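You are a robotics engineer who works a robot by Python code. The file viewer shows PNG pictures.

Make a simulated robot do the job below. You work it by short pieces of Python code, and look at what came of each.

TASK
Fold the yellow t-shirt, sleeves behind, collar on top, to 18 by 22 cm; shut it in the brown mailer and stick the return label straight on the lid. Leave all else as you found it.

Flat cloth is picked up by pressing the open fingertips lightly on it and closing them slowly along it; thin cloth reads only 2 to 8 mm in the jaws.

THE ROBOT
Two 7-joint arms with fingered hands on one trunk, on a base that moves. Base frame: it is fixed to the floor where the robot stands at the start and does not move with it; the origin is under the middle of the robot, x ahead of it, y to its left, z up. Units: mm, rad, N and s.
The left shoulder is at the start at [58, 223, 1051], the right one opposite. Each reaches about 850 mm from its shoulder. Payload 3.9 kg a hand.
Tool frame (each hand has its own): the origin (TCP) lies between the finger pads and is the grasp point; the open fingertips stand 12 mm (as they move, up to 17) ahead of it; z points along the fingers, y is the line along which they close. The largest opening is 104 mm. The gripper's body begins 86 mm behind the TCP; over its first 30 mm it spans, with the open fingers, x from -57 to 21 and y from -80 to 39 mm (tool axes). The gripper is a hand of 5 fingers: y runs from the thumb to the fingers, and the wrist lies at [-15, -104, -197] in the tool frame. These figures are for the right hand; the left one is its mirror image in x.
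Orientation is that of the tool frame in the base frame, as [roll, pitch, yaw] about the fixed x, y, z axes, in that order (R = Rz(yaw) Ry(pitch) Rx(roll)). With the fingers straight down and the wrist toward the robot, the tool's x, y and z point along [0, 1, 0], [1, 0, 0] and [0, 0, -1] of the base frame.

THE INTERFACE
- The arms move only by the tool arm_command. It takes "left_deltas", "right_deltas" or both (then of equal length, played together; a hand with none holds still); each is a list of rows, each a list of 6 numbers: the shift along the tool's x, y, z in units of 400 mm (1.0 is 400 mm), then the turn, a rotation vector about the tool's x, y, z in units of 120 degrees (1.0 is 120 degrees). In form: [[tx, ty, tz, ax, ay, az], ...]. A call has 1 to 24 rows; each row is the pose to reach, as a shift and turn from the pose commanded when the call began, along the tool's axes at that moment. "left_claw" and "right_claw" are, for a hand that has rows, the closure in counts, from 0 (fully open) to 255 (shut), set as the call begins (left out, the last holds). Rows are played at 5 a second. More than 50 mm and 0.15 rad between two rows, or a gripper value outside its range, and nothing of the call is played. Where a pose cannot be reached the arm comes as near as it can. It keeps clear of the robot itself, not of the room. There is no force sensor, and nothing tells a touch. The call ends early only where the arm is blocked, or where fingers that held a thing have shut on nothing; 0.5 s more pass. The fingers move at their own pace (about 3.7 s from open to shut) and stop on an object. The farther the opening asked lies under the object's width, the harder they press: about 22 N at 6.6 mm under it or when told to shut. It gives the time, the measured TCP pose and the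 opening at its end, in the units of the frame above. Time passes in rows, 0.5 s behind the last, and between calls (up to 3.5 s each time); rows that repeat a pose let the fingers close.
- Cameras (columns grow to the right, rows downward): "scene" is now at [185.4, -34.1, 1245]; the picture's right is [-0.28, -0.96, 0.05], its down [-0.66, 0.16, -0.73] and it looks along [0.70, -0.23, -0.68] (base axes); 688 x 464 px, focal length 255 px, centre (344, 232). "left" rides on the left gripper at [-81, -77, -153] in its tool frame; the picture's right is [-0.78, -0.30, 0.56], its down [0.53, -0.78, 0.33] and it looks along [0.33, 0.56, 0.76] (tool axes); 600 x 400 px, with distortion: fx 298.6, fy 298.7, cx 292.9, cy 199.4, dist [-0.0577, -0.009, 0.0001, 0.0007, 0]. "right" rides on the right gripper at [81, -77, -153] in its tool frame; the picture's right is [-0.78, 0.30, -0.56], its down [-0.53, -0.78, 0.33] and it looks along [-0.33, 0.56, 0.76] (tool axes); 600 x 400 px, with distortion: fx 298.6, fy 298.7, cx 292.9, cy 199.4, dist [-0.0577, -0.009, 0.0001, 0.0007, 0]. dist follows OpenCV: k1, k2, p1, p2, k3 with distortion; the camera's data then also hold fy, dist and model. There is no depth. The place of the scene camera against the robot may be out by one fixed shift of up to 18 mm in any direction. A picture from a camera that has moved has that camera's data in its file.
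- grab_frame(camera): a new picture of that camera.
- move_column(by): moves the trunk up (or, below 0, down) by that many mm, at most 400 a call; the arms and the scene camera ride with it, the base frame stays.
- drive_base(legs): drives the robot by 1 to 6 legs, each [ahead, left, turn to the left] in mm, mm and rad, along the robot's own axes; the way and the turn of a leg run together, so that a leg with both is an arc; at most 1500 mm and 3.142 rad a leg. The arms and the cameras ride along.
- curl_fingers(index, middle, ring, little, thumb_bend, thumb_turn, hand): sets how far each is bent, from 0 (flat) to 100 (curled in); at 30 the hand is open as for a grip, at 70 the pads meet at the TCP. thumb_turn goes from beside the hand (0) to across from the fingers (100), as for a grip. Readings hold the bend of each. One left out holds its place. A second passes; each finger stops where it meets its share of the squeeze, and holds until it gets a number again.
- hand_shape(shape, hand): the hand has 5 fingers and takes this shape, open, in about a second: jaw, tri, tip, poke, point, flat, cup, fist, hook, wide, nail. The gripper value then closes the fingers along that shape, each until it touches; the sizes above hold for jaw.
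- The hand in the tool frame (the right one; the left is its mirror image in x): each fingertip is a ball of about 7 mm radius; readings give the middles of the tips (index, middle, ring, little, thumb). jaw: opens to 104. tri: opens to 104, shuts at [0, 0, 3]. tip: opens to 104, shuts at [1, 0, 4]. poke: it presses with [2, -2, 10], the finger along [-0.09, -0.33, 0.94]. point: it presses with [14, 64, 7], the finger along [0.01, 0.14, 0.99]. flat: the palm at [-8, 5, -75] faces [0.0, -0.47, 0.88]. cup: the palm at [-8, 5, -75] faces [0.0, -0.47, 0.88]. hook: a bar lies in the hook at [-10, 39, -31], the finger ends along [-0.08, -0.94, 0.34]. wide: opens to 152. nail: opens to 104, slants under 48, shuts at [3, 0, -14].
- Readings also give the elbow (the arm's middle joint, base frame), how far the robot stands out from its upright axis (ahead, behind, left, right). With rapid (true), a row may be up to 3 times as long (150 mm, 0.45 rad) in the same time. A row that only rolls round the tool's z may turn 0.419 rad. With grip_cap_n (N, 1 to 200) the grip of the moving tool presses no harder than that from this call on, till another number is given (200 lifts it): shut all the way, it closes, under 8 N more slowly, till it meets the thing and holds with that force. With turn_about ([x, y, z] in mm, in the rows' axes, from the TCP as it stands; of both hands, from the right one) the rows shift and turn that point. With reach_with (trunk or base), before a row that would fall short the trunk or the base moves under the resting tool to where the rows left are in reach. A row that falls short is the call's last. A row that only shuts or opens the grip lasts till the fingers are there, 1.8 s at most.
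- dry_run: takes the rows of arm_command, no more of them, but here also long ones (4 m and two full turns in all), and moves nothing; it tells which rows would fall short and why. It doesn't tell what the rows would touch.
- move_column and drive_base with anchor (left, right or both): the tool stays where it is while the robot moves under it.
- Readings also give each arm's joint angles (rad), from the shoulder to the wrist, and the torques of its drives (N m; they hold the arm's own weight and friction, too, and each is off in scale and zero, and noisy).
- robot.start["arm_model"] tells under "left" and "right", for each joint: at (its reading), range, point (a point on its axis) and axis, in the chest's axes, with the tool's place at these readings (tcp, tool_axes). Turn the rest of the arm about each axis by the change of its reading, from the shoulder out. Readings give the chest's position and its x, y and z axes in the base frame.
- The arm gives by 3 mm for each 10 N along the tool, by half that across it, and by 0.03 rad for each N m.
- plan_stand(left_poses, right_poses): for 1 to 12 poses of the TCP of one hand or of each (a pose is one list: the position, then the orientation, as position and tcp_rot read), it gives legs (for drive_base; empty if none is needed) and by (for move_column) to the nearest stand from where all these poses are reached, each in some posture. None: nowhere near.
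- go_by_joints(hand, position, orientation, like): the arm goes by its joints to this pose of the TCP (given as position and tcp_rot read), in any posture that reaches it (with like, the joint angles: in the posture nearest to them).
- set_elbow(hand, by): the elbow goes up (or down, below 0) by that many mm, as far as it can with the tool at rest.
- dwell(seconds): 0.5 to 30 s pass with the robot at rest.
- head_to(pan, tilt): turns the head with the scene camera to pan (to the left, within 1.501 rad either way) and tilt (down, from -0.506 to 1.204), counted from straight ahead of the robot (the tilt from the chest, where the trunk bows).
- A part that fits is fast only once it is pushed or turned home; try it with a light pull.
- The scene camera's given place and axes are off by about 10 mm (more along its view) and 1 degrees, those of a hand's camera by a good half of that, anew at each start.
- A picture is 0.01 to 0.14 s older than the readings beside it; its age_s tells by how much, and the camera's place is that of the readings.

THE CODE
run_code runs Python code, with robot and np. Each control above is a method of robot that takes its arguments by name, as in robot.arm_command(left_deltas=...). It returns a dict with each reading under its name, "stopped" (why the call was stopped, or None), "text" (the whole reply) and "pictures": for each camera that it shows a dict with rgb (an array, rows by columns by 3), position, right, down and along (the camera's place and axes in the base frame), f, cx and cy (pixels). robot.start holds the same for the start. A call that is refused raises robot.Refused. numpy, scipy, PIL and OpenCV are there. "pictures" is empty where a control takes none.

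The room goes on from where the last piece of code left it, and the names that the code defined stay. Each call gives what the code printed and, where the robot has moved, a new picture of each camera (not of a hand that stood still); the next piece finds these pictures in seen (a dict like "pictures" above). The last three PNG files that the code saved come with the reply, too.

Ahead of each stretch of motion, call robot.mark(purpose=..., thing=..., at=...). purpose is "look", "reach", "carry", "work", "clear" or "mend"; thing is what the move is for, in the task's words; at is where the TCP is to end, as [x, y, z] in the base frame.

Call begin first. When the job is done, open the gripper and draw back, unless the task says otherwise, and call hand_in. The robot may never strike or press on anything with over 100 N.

Request:
begin()

```text
The code runs in /workdir/runs/start0.
time: 0.0
left_position: [592.7, 118.3, 1023.8]
left_tcp_rot: [-3.14, 0.0, 1.571]
left_grip_width: 103.6
left_shape: jaw
left_bend: [30.0, 30.0, 30.0, 30.0, 30.0, 97.0]
left_fingertips: [[-5.2, 57.5, 3.8], [11.2, 59.4, 3.5], [27.6, 59.8, -0.3], [42.9, 57.3, -19.4], [0.3, -58.3, 1.9]]
left_joint angles: [1.824, 0.513, -1.145, 1.59, 1.089, -1.693, 0.942]
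left_joint torques: [21.59, 0.04, 5.92, -0.16, -0.39, 0.36, -0.05]
left_elbow: [350.0, 368.0, 1085.0]
right_position: [421.0, -341.7, 1082.6]
right_tcp_rot: [-3.14, 0.0, 1.571]
right_grip_width: 103.6
right_shape: jaw
right_bend: [30.0, 30.0, 30.0, 30.0, 30.0, 97.0]
right_fingertips: [[6.0, 58.3, 2.7], [-10.9, 59.0, 4.6], [-28.0, 58.9, 0.2], [-42.8, 56.5, -18.4], [-0.5, -59.4, 2.1]]
right_joint angles: [2.199, 1.307, -1.262, 2.021, -1.559, 1.709, -2.435]
right_joint torques: [8.83, -3.91, 4.5, -3.39, -0.32, -0.54, -0.06]
right_elbow: [147.0, -534.0, 1103.0]
trunk travel left (down, up): [-176.0, 216.0]
robot x, y, heading: [-2.8, 0.7, -0.004]
stands out: [670.0, 420.0, 440.0, 610.0]
chest position: [19.9, -1.2, 1057.3]
chest axes: [[0.9859, 0.0002, -0.1675], [0.0, 1.0, 0.0011], [0.1675, -0.0011, 0.9859]]
head pan, tilt: [-0.284, 0.585]
at 0 s; pictures: scene, right, left
```

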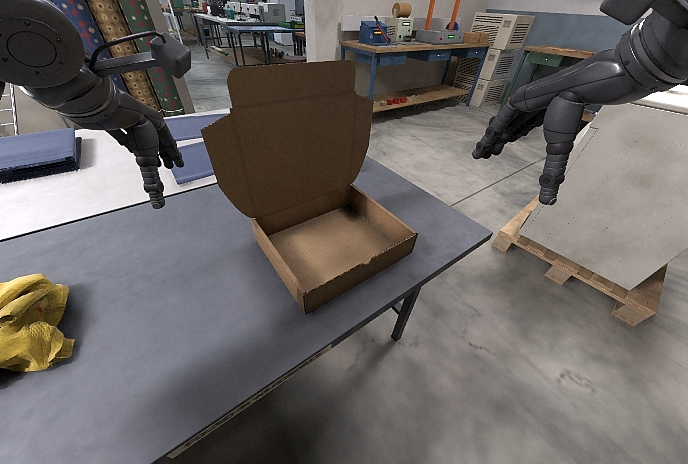

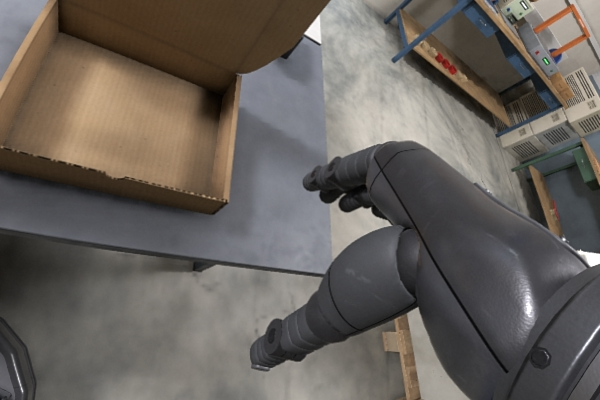

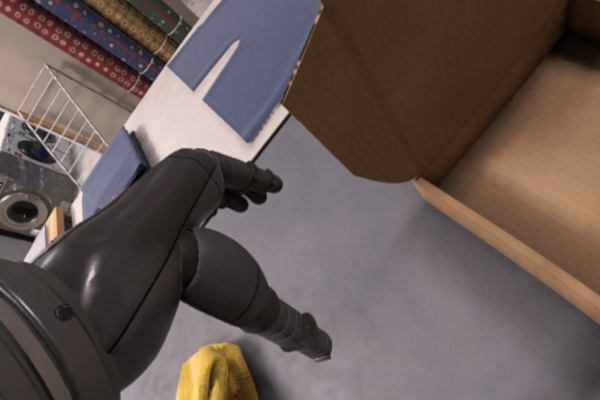

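```python
import json, os
print(robot.start.keys())
for k,v in robot.start.items():
    if k not in ('pictures','text'):
        print(k, v)
for k,p in robot.start['pictures'].items():
    print(k, {a:(b if a!='rgb' else b.shape) for a,b in p.items()})
print([m for m in dir(robot) if not m.startswith('_')])
print(os.getcwd(), os.listdir('.'))
```

```text
dict_keys(['stopped', 'text', 'time', 'left_position', 'left_tcp_rot', 'left_grip_width', 'left_shape', 'left_bend', 'left_fingertips', 'left_joint angles', 'left_joint torques', 'left_elbow', 'right_position', 'right_tcp_rot', 'right_grip_width', 'right_shape', 'right_bend', 'right_fingertips', 'right_joint angles', 'right_joint torques', 'right_elbow', 'trunk travel left (down, up)', 'robot x, y, heading', 'stands out', 'chest position', 'chest axes', 'head pan, tilt', 'pictures', 'arm_model'])
stopped None
time 0.0
left_position [592.7, 118.3, 1023.8]
left_tcp_rot [-3.14, 0.0, 1.571]
left_grip_width 103.6
left_shape jaw
left_bend [30.0, 30.0, 30.0, 30.0, 30.0, 97.0]
left_fingertips [[-5.2, 57.5, 3.8], [11.2, 59.4, 3.5], [27.6, 59.8, -0.3], [42.9, 57.3, -19.4], [0.3, -58.3, 1.9]]
left_joint angles [1.824, 0.513, -1.145, 1.59, 1.089, -1.693, 0.942]
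left_joint torques [21.59, 0.04, 5.92, -0.16, -0.39, 0.36, -0.05]
left_elbow [350.0, 368.0, 1085.0]
right_position [421.0, -341.7, 1082.6]
right_tcp_rot [-3.14, 0.0, 1.571]
right_grip_width 103.6
right_shape jaw
right_bend [30.0, 30.0, 30.0, 30.0, 30.0, 97.0]
right_fingertips [[6.0, 58.3, 2.7], [-10.9, 59.0, 4.6], [-28.0, 58.9, 0.2], [-42.8, 56.5, -18.4], [-0.5, -59.4, 2.1]]
right_joint angles [2.199, 1.307, -1.262, 2.021, -1.559, 1.709, -2.435]
right_joint torques [8.83, -3.91, 4.5, -3.39, -0.32, -0.54, -0.06]
right_elbow [147.0, -534.0, 1103.0]
trunk travel left (down, up) [-176.0, 216.0]
robot x, y, heading [-2.8, 0.7, -0.004]
stands out [670.0, 420.0, 440.0, 610.0]
chest position [19.9, -1.2, 1057.3]
chest axes [[0.9859, 0.0002, -0.1675], [0.0, 1.0, 0.0011], [0.1675, -0.0011, 0.9859]]
head pan, tilt [-0.284, 0.585]
arm_model {'left': {'at': [1.82369, 0.5126, -1.14476, 1.59017, 1.08856, -1.69279, 0.94283], 'range': [[-1.15192, 2.96706], [-0.40143, 2.56563], [-2.56563, 2.56563], [0.03491, 2.51327], [-2.86234, 2.86234], [-2.00713, 2.00713], [-3.00197, 3.00197]], 'point': [[38.1, 154.7, 0.2], [38.1, 224.2, 0.2], [121.0, 272.4, 21.7], [321.0, 369.1, 82.2], [368.1, 300.9, 136.0], [432.2, 135.9, 240.7], [472.2, 135.8, 202.9]], 'axis': [[-0.0002, -1.0, 0.0011], [-0.2519, 0.0011, 0.9677], [-0.8434, -0.4906, -0.219], [0.4255, -0.3611, -0.8298], [-0.3116, 0.8024, -0.509], [-0.5555, -0.5884, -0.5876], [-0.7274, 0.0013, 0.6863]], 'slides': [False, False, False, False, False, False, False], 'tcp': [568.2, 120.6, 63.8], 'tool_axes': [[0.0002, 1.0, -0.0017], [0.9858, 0.0001, 0.1679], [0.1679, -0.0017, -0.9858]]}, 'right': {'at': [2.19911, 1.30795, -1.26205, 2.02039, -1.55771, 1.7092, -2.43561], 'range': [[-1.15192, 2.96706], [-0.40143, 2.56563], [-2.56563, 2.56563], [0.03491, 2.51327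], [-2.86234, 2.86234], [-2.00713, 2.00713], [-3.00197, 3.00197]], 'point': [[38.0, -152.4, 0.6], [38.0, -221.9, 0.6], [58.6, -316.8, 15.8], [118.0, -533.2, 66.9], [167.1, -486.2, 138.7], [252.8, -353.9, 270.7], [292.8, -354.0, 233.0]], 'axis': [[-0.0002, -1.0, 0.0011], [0.5893, -0.001, -0.8079], [0.2098, -0.9655, 0.1542], [-0.7985, -0.0782, 0.5969], [0.417, 0.6433, 0.6421], [-0.4445, 0.7605, -0.4732], [0.7277, -0.0015, -0.6859]], 'slides': [False, False, False, False, False, False, False], 'tcp': [389.0, -339.3, 93.8], 'tool_axes': [[0.0006, 1.0, -0.0015], [0.9857, -0.0004, 0.1683], [0.1683, -0.0016, -0.9857]]}}
scene {'position': array([ 185.4,  -34.1, 1245. ]), 'right': array([-0.2769, -0.9598,  0.046 ]), 'down': array([-0.6623,  0.156 , -0.7328]), 'along': array([ 0.6962, -0.2334, -0.6789]), 'f': 255.1, 'cx': 344.0, 'cy': 232.0, 'age_s': 0.02, 'rgb': (464, 688, 3)}
right {'position': array([ 344.4, -260.5, 1235.4]), 'right': array([ 0.2963, -0.7769,  0.5555]), 'down': array([-0.7775, -0.534 , -0.3321]), 'along': array([ 0.5547, -0.3335, -0.7622]), 'f': 298.6, 'cx': 292.9, 'cy': 199.4, 'fy': 298.7, 'dist': array([-0.0577, -0.009 ,  0.0001,  0.0007,  0.    ]), 'model': 'radial', 'age_s': 0.032, 'rgb': (400, 600, 3)}
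left {'position': array([ 516.5,   37. , 1176.7]), 'right': array([-0.2967, -0.7756, -0.5572]), 'down': array([-0.7774,  0.535 , -0.3308]), 'along': array([ 0.5546,  0.335 , -0.7617]), 'f': 298.6, 'cx': 292.9, 'cy': 199.4, 'fy': 298.7, 'dist': array([-0.0577, -0.009 ,  0.0001,  0.0007,  0.    ]), 'model': 'radial', 'age_s': 0.045, 'rgb': (400, 600, 3)}
['Refused', 'start']
/workdir/runs/start0 ['now.json', '.link', '.new', '.mark', '.shown', 'printed.txt', 'pics']
at 0 s; pictures: none, as the robot has not moved
```

```python
from PIL import Image
import cv2
from scipy.spatial.transform import Rotation as Rot
S0=robot.start['pictures']
def save(p,name,scale=2,crop=None):
    im=p['rgb'] if isinstance(p,dict) else p
    if crop is not None:
        x0,y0,x1,y1=crop; im=im[y0:y1,x0:x1]
    im=cv2.resize(np.ascontiguousarray(im),None,fx=scale,fy=scale,interpolation=cv2.INTER_CUBIC)
    Image.fromarray(im).save(name)
def ray(p,u,v):
    f=p['f']; fy=p.get('fy',f)
    if 'dist' in p:
        K=np.array([[f,0,p['cx']],[0,fy,p['cy']],[0,0,1]])
        xy=cv2.undistortPoints(np.array([[[u,v]]],float),K,np.array(p['dist'],float))[0,0]
    else: xy=[(u-p['cx'])/f,(v-p['cy'])/fy]
    d=xy[0]*np.array(p['right'])+xy[1]*np.array(p['down'])+np.array(p['along'])
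    return np.array(p['position'],float),d/np.linalg.norm(d)
def hit(p,u,v,z):
    o,d=ray(p,u,v); return o+d*(z-o[2])/d[2]
def proj(p,P):
    P=np.atleast_2d(np.array(P,float))-np.array(p['position'])
    x=P@np.array(p['right']);y=P@np.array(p['down']);z=P@np.array(p['along'])
    x=x/z;y=y/z
    if 'dist' in p:
        k1,k2,p1,p2,k3=p['dist'];r2=x*x+y*y
        s=1+k1*r2+k2*r2*r2+k3*r2**3
        x,y=x*s+2*p1*x*y+p2*(r2+2*x*x),y*s+p1*(r2+2*y*y)+2*p2*x*y
    return np.stack([p['cx']+p['f']*x,p['cy']+p.get('fy',p['f'])*y],1)
def tri(obs):
    A=np.zeros((3,3));b=np.zeros(3);rs=[]
    for p,u,v in obs:
        o,d=ray(p,u,v);M=np.eye(3)-np.outer(d,d);A+=M;b+=M@o;rs.append((o,M))
    X=np.linalg.solve(A,b)
    return X,[round(float(np.linalg.norm(M@(X-o))),1) for o,M in rs]
np.set_printoptions(precision=1,suppress=True,linewidth=160)
robot.mark(purpose='look',thing='yellow t-shirt and return label',at=[592.7,118.3,1023.8])
r=robot.head_to(pan=0.6,tilt=0.7)
print(r['text'])
S1=r['pictures']
save(S1['scene'],'a.png',2)
```

```text
time: 1.6
left_position: [593.0, 118.5, 1023.7]
left_tcp_rot: [-3.14, -0.002, 1.571]
left_grip_width: 103.6
left_shape: jaw
left_bend: [30.0, 30.0, 30.0, 30.0, 30.0, 97.0]
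left_fingertips: [[-5.2, 57.5, 3.8], [11.2, 59.4, 3.5], [27.6, 59.8, -0.3], [42.9, 57.3, -19.4], [0.3, -58.3, 1.9]]
left_joint angles: [1.824, 0.511, -1.145, 1.587, 1.089, -1.693, 0.941]
left_joint torques: [21.39, -0.14, 5.96, -0.17, -0.38, 0.37, -0.06]
left_elbow: [350.0, 368.0, 1085.0]
right_position: [420.9, -341.4, 1082.8]
right_tcp_rot: [-3.14, -0.002, 1.571]
right_grip_width: 103.6
right_shape: jaw
right_bend: [30.0, 30.0, 30.0, 30.0, 30.0, 97.0]
right_fingertips: [[6.0, 58.3, 2.7], [-10.9, 59.0, 4.6], [-28.0, 58.9, 0.2], [-42.8, 56.5, -18.4], [-0.5, -59.4, 2.1]]
right_joint angles: [2.199, 1.307, -1.262, 2.019, -1.557, 1.71, -2.435]
right_joint torques: [8.63, -3.88, 4.69, -3.51, -0.34, -0.49, -0.08]
right_elbow: [148.0, -534.0, 1103.0]
trunk travel left (down, up): [-176.0, 216.0]
robot x, y, heading: [-2.8, 0.7, -0.004]
stands out: [670.0, 420.0, 440.0, 610.0]
chest position: [19.9, -1.2, 1057.3]
chest axes: [[0.9859, 0.0002, -0.1674], [0.0, 1.0, 0.0011], [0.1674, -0.0011, 0.9859]]
head pan, tilt: [0.6, 0.698]
Traceback (most recent call last):
  File "code2", line 42, in <module>
    save(S1['scene'],'a.png',2)
         ~~^^^^^^^^^
KeyError: 'scene'
at 2 s; pictures: scene
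```

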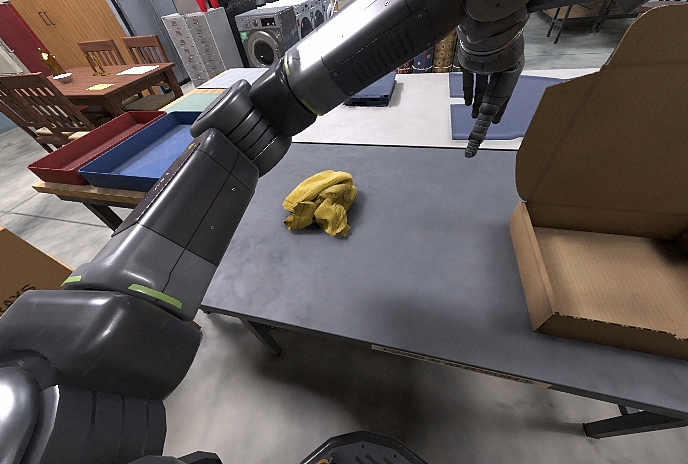

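```python
print(seen.keys())
S1=dict(seen)
print({a:b for a,b in S1['scene'].items() if a!='rgb'})
save(S1['scene'],'a.png',2)
save(S0['scene'],'b.png',2)
save(S1['scene'],'c.png',6,(250,140,400,260))
print(robot.grab_frame(camera='scene').keys())
```

```text
dict_keys(['scene', 'right', 'left'])
{'position': array([ 162.8,   61.1, 1235.9]), 'right': array([ 0.6, -0.8, -0.1]), 'down': array([-0.7, -0.4, -0.7]), 'along': array([ 0.5,  0.4, -0.7]), 'f': 255.1, 'cx': 344.0, 'cy': 232.0, 'age_s': 0.043}
dict_keys(['stopped', 'text', 'taken', 'pictures'])
at 2 s; pictures: a.png, b.png, c.png
```

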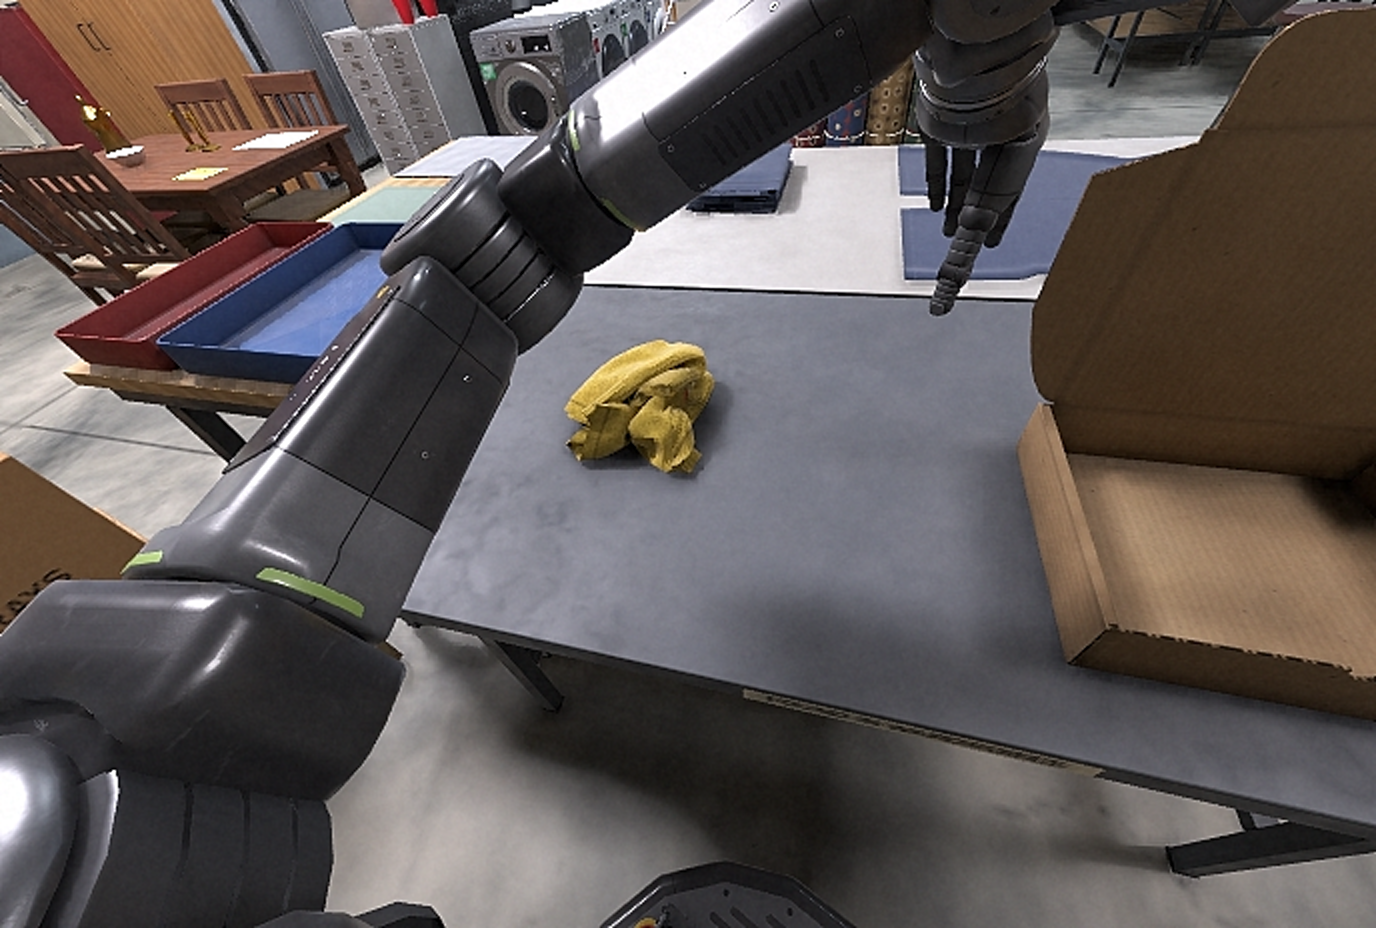

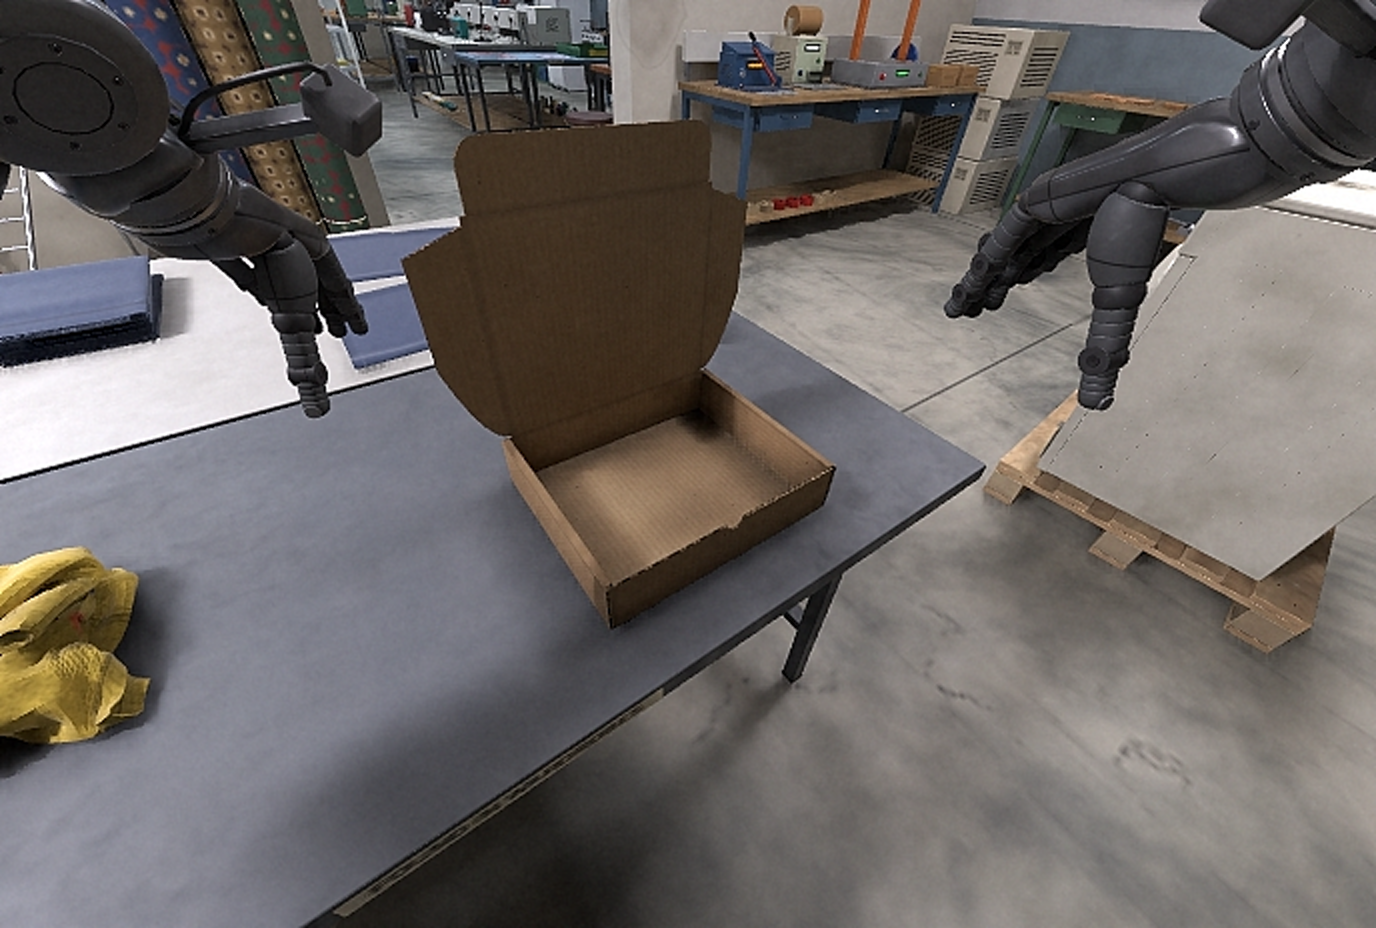

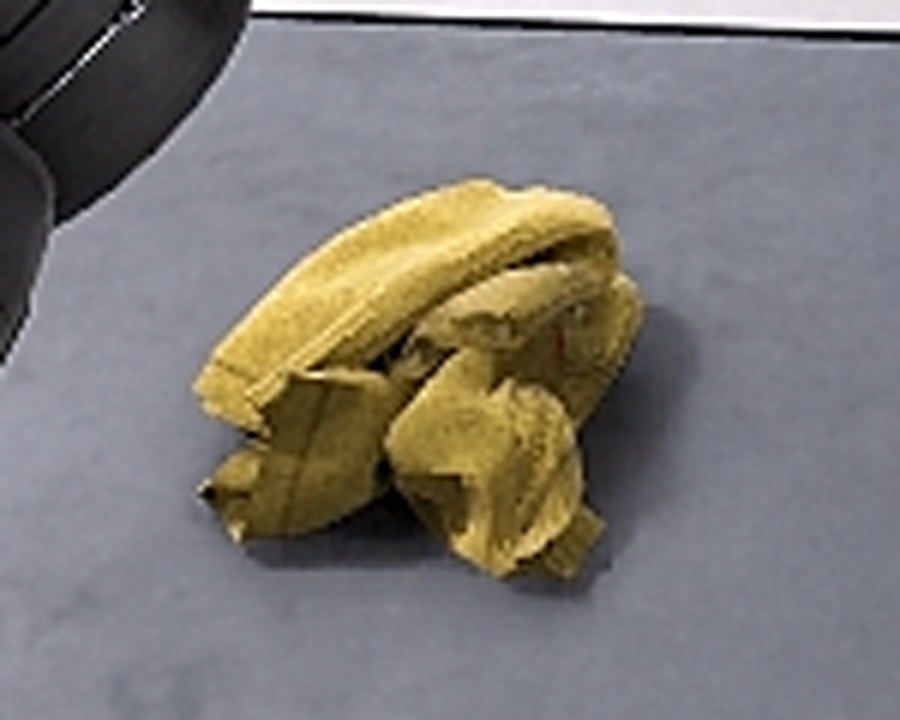

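```python
np.set_printoptions(precision=2,suppress=True,linewidth=160)
save(S0['right'],'a.png',2.5)
save(S0['left'],'b.png',2.5)
save(S0['scene'],'c.png',4,(190,50,500,330))
```

```text
at 2 s; pictures: a.png, b.png, c.png
```

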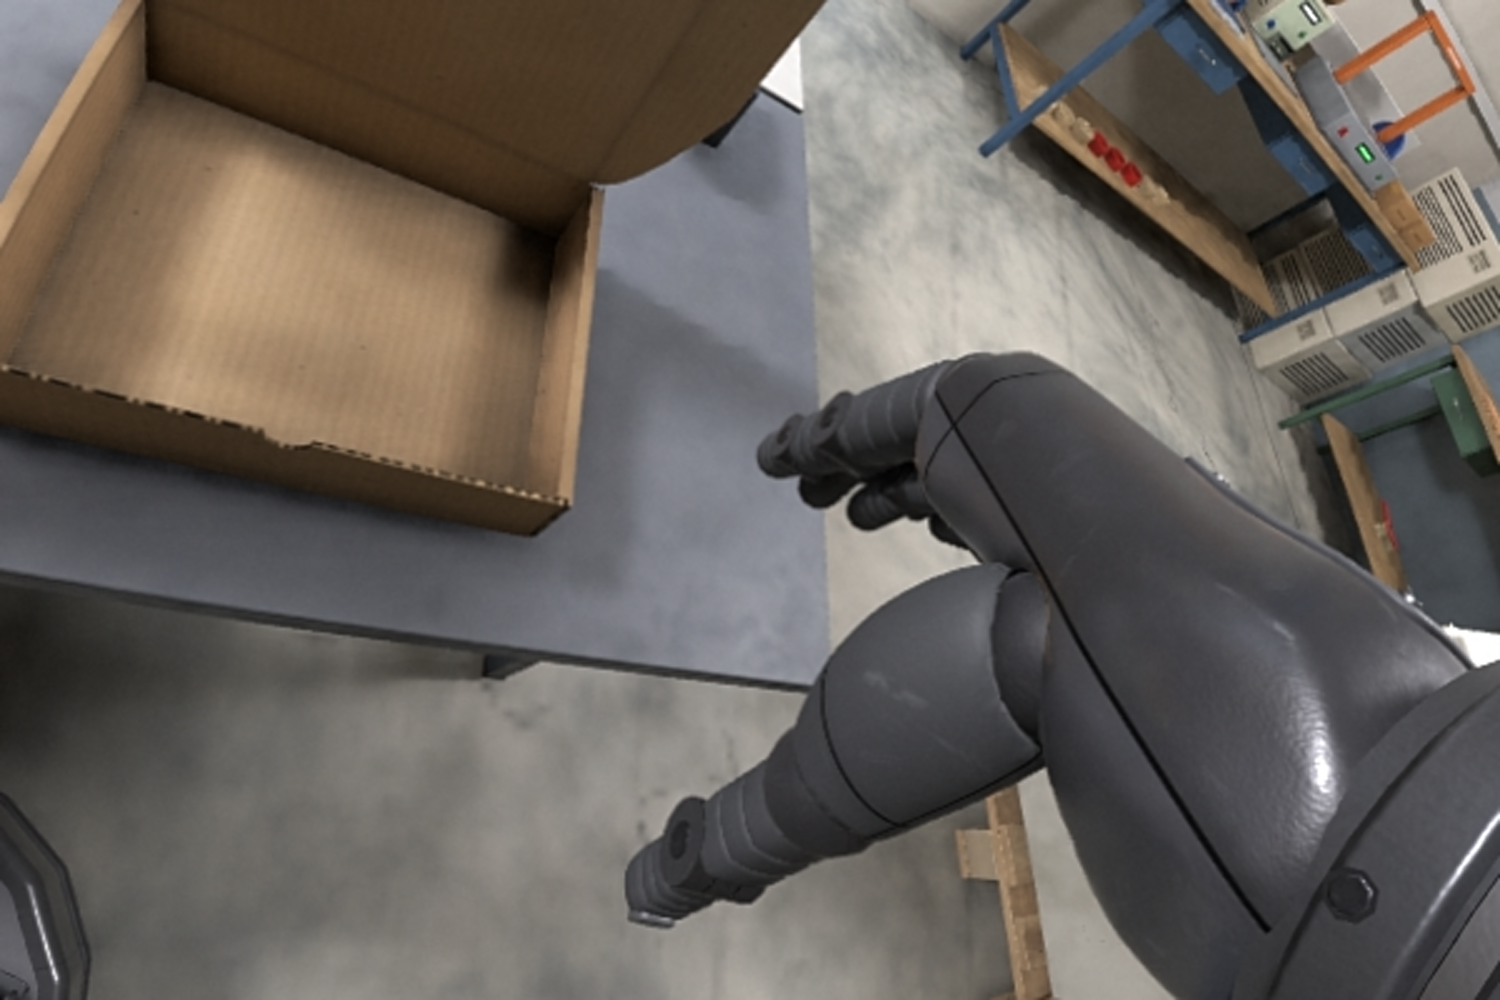

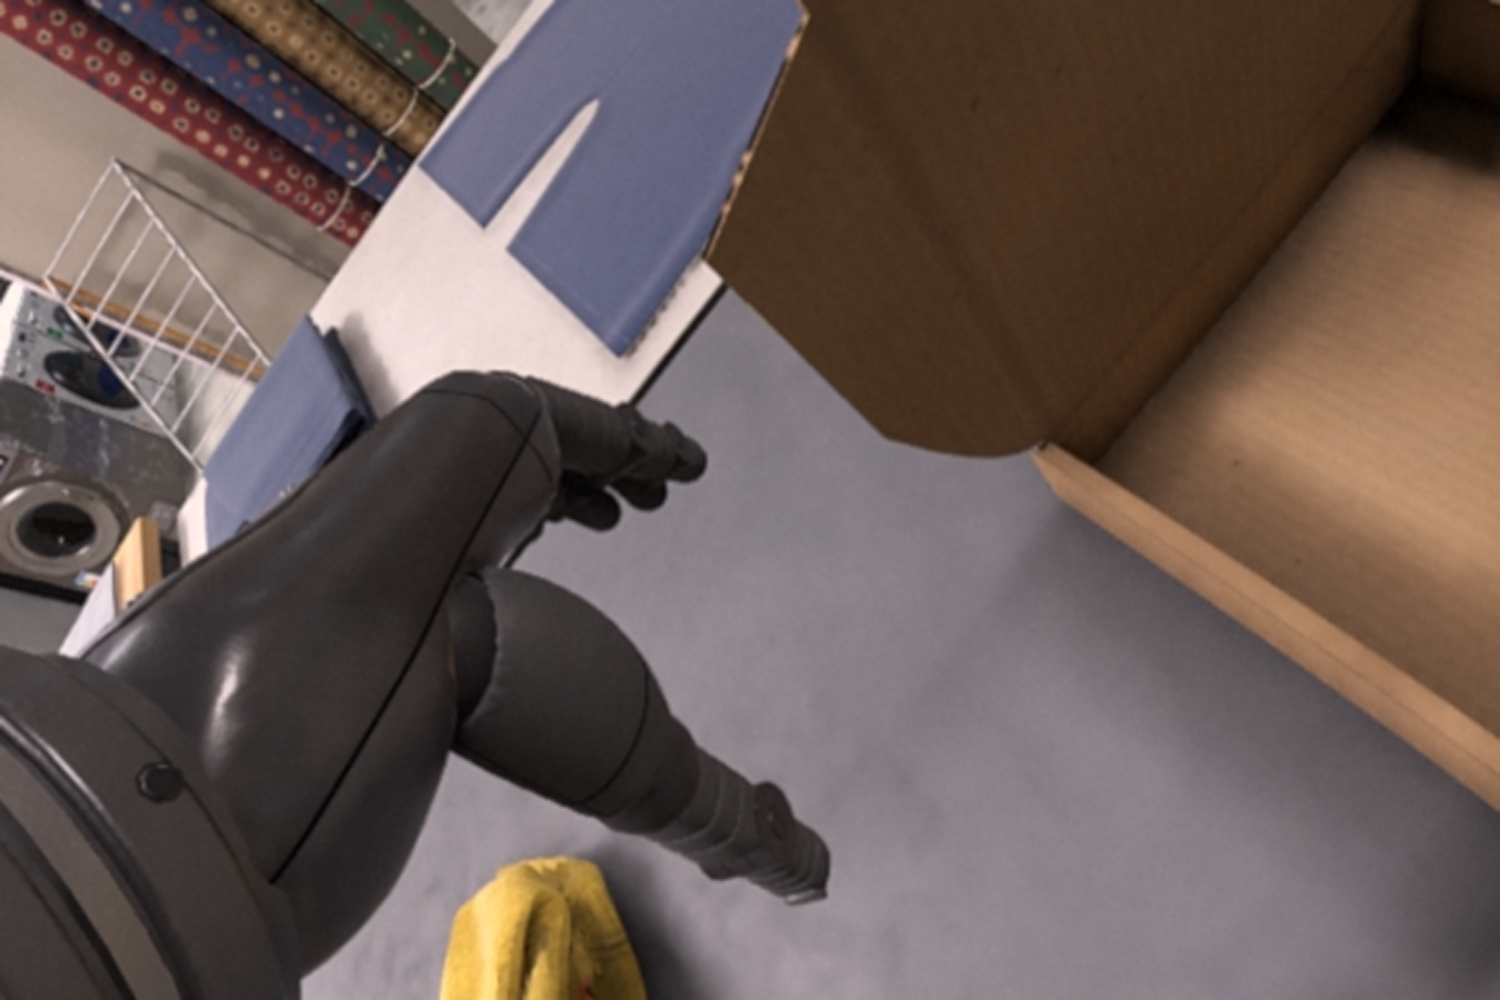

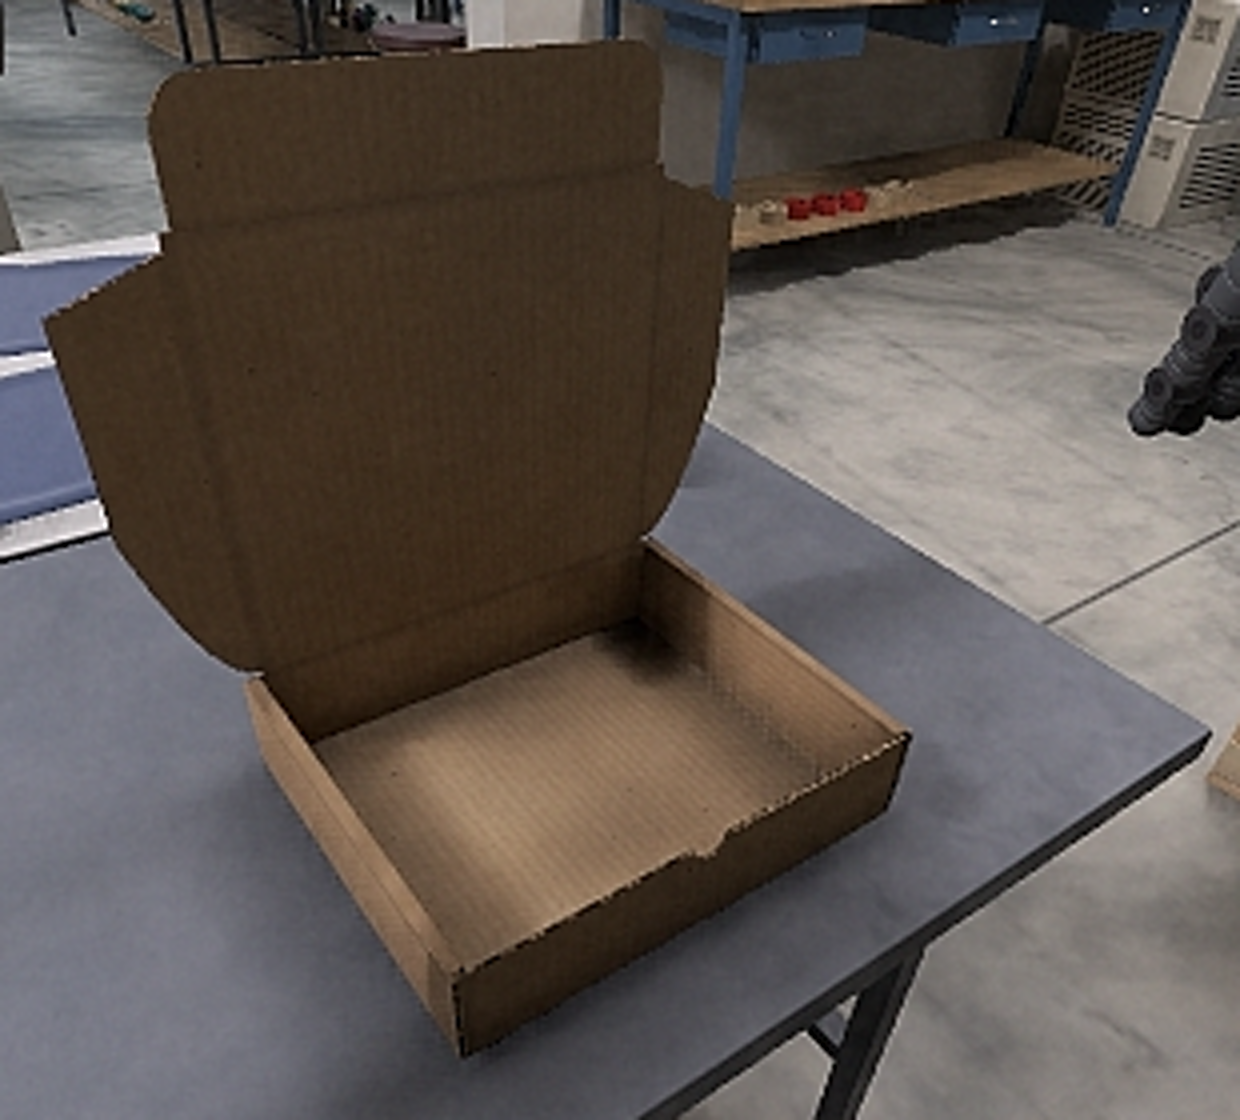

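```python
sc=S0['scene'];rc=S0['right'];lc=S0['left'];s1=S1['scene']
def c4(x,y): return (190+(x+.5)/4-.5,50+(y+.5)/4-.5)
def c25(x,y): return ((x+.5)/2.5-.5,(y+.5)/2.5-.5)
def c2(x,y): return ((x+.5)/2-.5,(y+.5)/2-.5)
print('FR top',tri([(sc,*c4(910,735)),(rc,*c25(570,503))]))
print('FR bot',tri([(sc,*c4(888,808)),(rc,*c25(533,536))]))
print('BR top',tri([(sc,*c4(648,538)),(rc,*c25(600,186))]))
print('BL in bot',tri([(sc,*c4(313,742)),(rc,*c25(149,80)),(lc,*c25(1095,463))]))
print('BL top',tri([(sc,*c4(255,676)),(lc,*c25(1040,447)),(s1,*c2(1045,403))]))
print('FL top',tri([(sc,*c4(457,972)),(s1,*c2(1108,626))]))
print('FL bot',tri([(sc,*c4(462,1056)),(s1,*c2(1070,664))]))
print('notch',tri([(sc,*c4(706,853)),(rc,*c25(290,446)),(s1,*c2(1362,678))]))
print('Lflap corner',tri([(sc,*c4(45,320)),(lc,*c25(706,258)),(s1,*c2(1093,178))]))
print('spot',tri([(sc,*c4(394,774)),(rc,*c25(206,168)),(lc,*c25(1237,462))]))
print('spot lid',tri([(sc,*c4(250,371)),(lc,*c25(975,104))]))
```

```text
FR top (array([ 553.95, -334.94,  846.95]), [3.7, 3.7])
FR bot (array([ 552.52, -335.27,  785.54]), [3.6, 3.6])
BR top (array([ 776.72, -244.13,  855.9 ]), [3.6, 3.6])
BL in bot (array([674.8 ,   7.72, 802.12]), [7.3, 5.9, 6.1])
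BL top (array([672.24,  20.98, 860.89]), [3.4, 8.3, 11.2])
FL top (array([407.66, -52.09, 911.94]), [2.7, 2.7])
FL bot (array([396.85, -49.7 , 870.28]), [2.6, 2.6])
notch (array([ 490.92, -197.1 ,  855.42]), [10.3, 5.5, 10.1])
Lflap corner (array([ 633.69,   60.89, 1081.49]), [2.5, 5.1, 6.2])
spot (array([650.68, -43.49, 785.6 ]), [1.4, 1.2, 0.4])
spot lid (array([ 684.08,   -4.86, 1031.55]), [1.7, 1.7])
at 2 s; pictures: none, as the robot has not moved
```

```python
def ortho(p,z,x0,x1,y0,y1,res=1.0,grid=100):
    # picture: up = +x, left = +y
    xs=np.arange(x1,x0,-res);ys=np.arange(y1,y0,-res)
    X,Y=np.meshgrid(xs,ys,indexing='ij')
    P=np.stack([X.ravel(),Y.ravel(),np.full(X.size,z)],1)
    uv=proj(p,P)
    d=(P-np.array(p['position']));dep=d@np.array(p['along'])
    bad=(dep<=0)|(dep/np.linalg.norm(d,axis=1)<0.5)
    uv[bad]=-100
    m=uv.reshape(X.shape+(2,)).astype(np.float32)
    im=cv2.remap(np.ascontiguousarray(p['rgb']),m[...,0],m[...,1],cv2.INTER_CUBIC)
    if grid:
        ov=im.copy()
        for gx in np.arange(np.ceil(x0/grid)*grid,x1,grid):
            r_=int(round((x1-gx)/res));cv2.line(ov,(0,r_),(im.shape[1],r_),(0,255,255),1)
        for gy in np.arange(np.ceil(y0/grid)*grid,y1,grid):
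            c_=int(round((y1-gy)/res));cv2.line(ov,(c_,0),(c_,im.shape[0]),(0,255,255),1)
        im=cv2.addWeighted(im,0.7,ov,0.3,0)
        for gx in np.arange(np.ceil(x0/grid)*grid,x1,grid):
            cv2.putText(im,str(int(gx)),(2,int((x1-gx)/res)-2),0,0.45,(255,255,255),1)
        for gy in np.arange(np.ceil(y0/grid)*grid,y1,grid):
            cv2.putText(im,str(int(gy)),(int((y1-gy)/res)+2,12),0,0.45,(255,255,255),1)
    return im
for n,p in (('a',sc),('b',s1),('c',rc)):
    Image.fromarray(ortho(p,787,0,1300,-700,1100,1.5)).save(n+'.png')
```

```text
at 2 s; pictures: a.png, b.png, c.png
```

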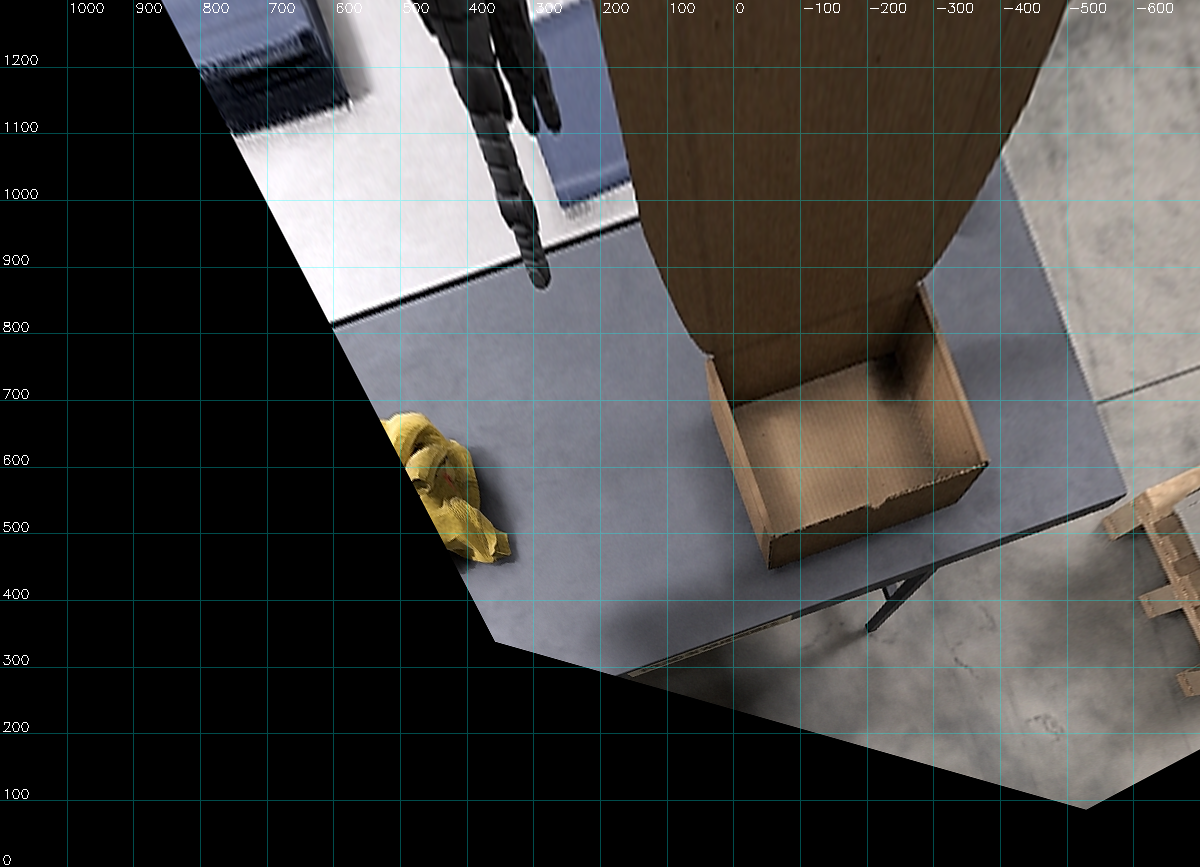

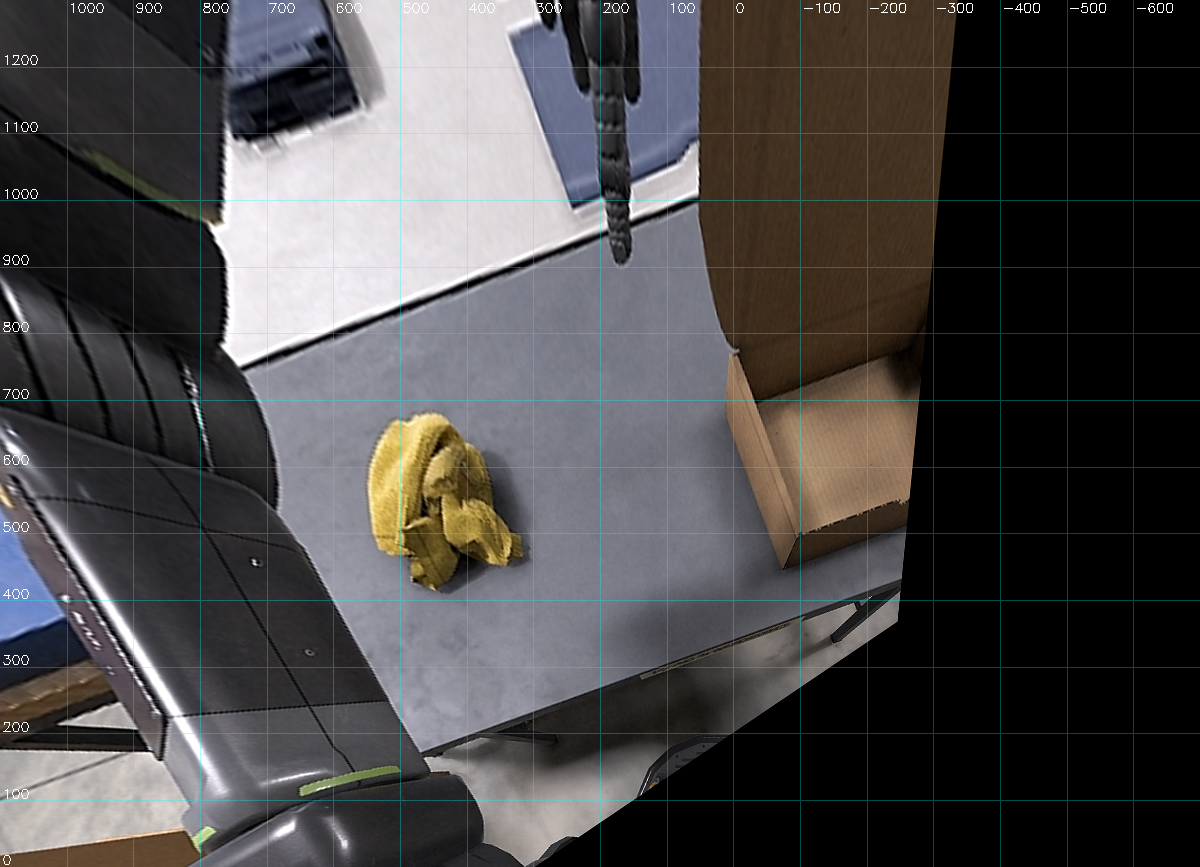

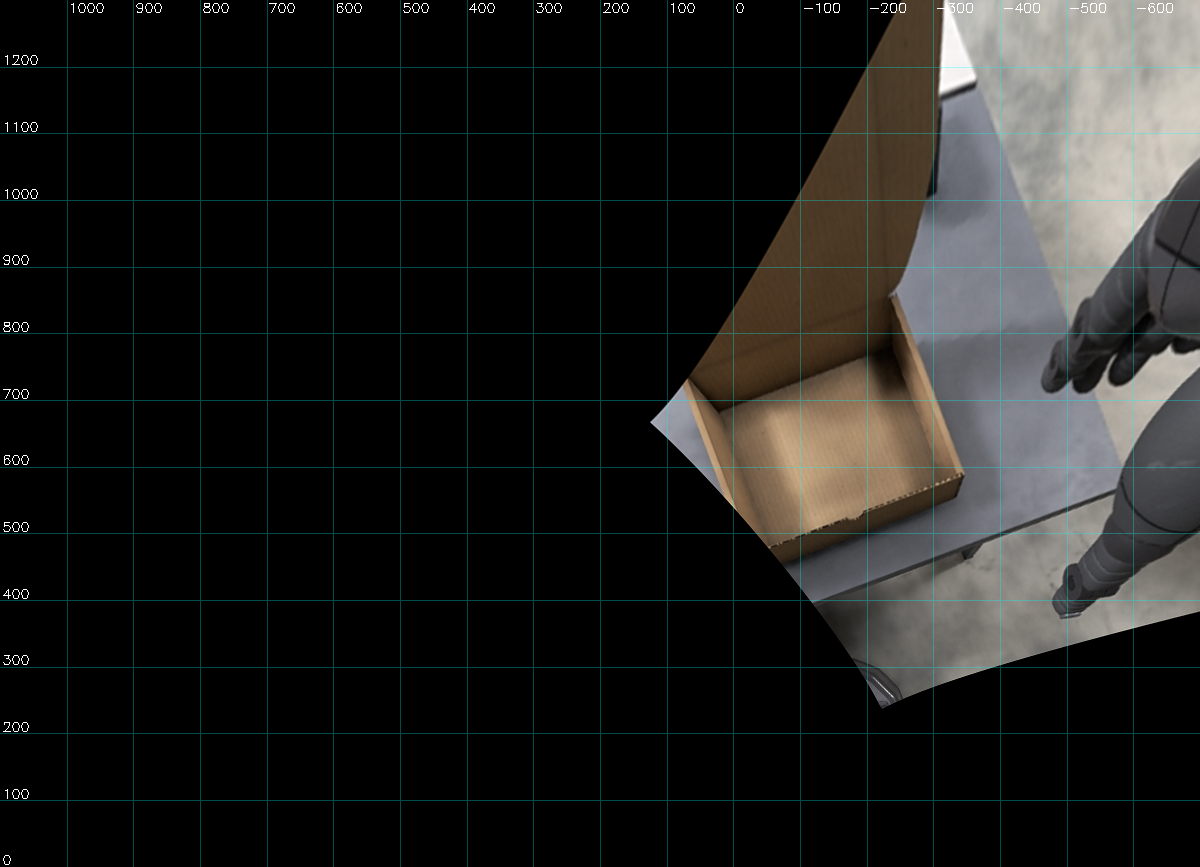

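```python
def Rm(rpy): return Rot.from_euler('xyz',rpy).as_matrix()
def tips(st,h):
    R=Rm(st[h+'_tcp_rot']);return np.array(st[h+'_position'])+np.array(st[h+'_fingertips'])@R.T
def overlay(p,pts,scale,crop=None,rad=7):
    im=p['rgb'];x0=y0=0
    if crop is not None:
        x0,y0,x1,y1=crop; im=im[y0:y1,x0:x1]
    im=cv2.resize(np.ascontiguousarray(im),None,fx=scale,fy=scale,interpolation=cv2.INTER_CUBIC)
    im=np.clip(255*(im/255.)**0.7,0,255).astype(np.uint8)
    for P in pts:
        u,v=proj(p,P)[0];d=np.linalg.norm(np.array(P)-p['position'])
        c=(int((u-x0+.5)*scale),int((v-y0+.5)*scale))
        cv2.circle(im,c,max(2,int(rad*p['f']/d*scale)),(255,0,0),1);cv2.circle(im,c,1,(255,0,0),-1)
    return im
st0=robot.start
T=np.vstack([tips(st0,'left'),tips(st0,'right')])
a=overlay(sc,T,6,(120,120,220,230));b=overlay(sc,T,6,(460,110,580,220));c=overlay(s1,T,6,(430,60,520,170))
Image.fromarray(np.hstack([a,b,c])).save('a.png')
a=overlay(rc,T[5:],4,(230,140,400,390));b=overlay(lc,T[:5],4,(190,130,360,380))
Image.fromarray(np.hstack([a,b])).save('b.png')
```

```text
at 2 s; pictures: a.png, b.png
```

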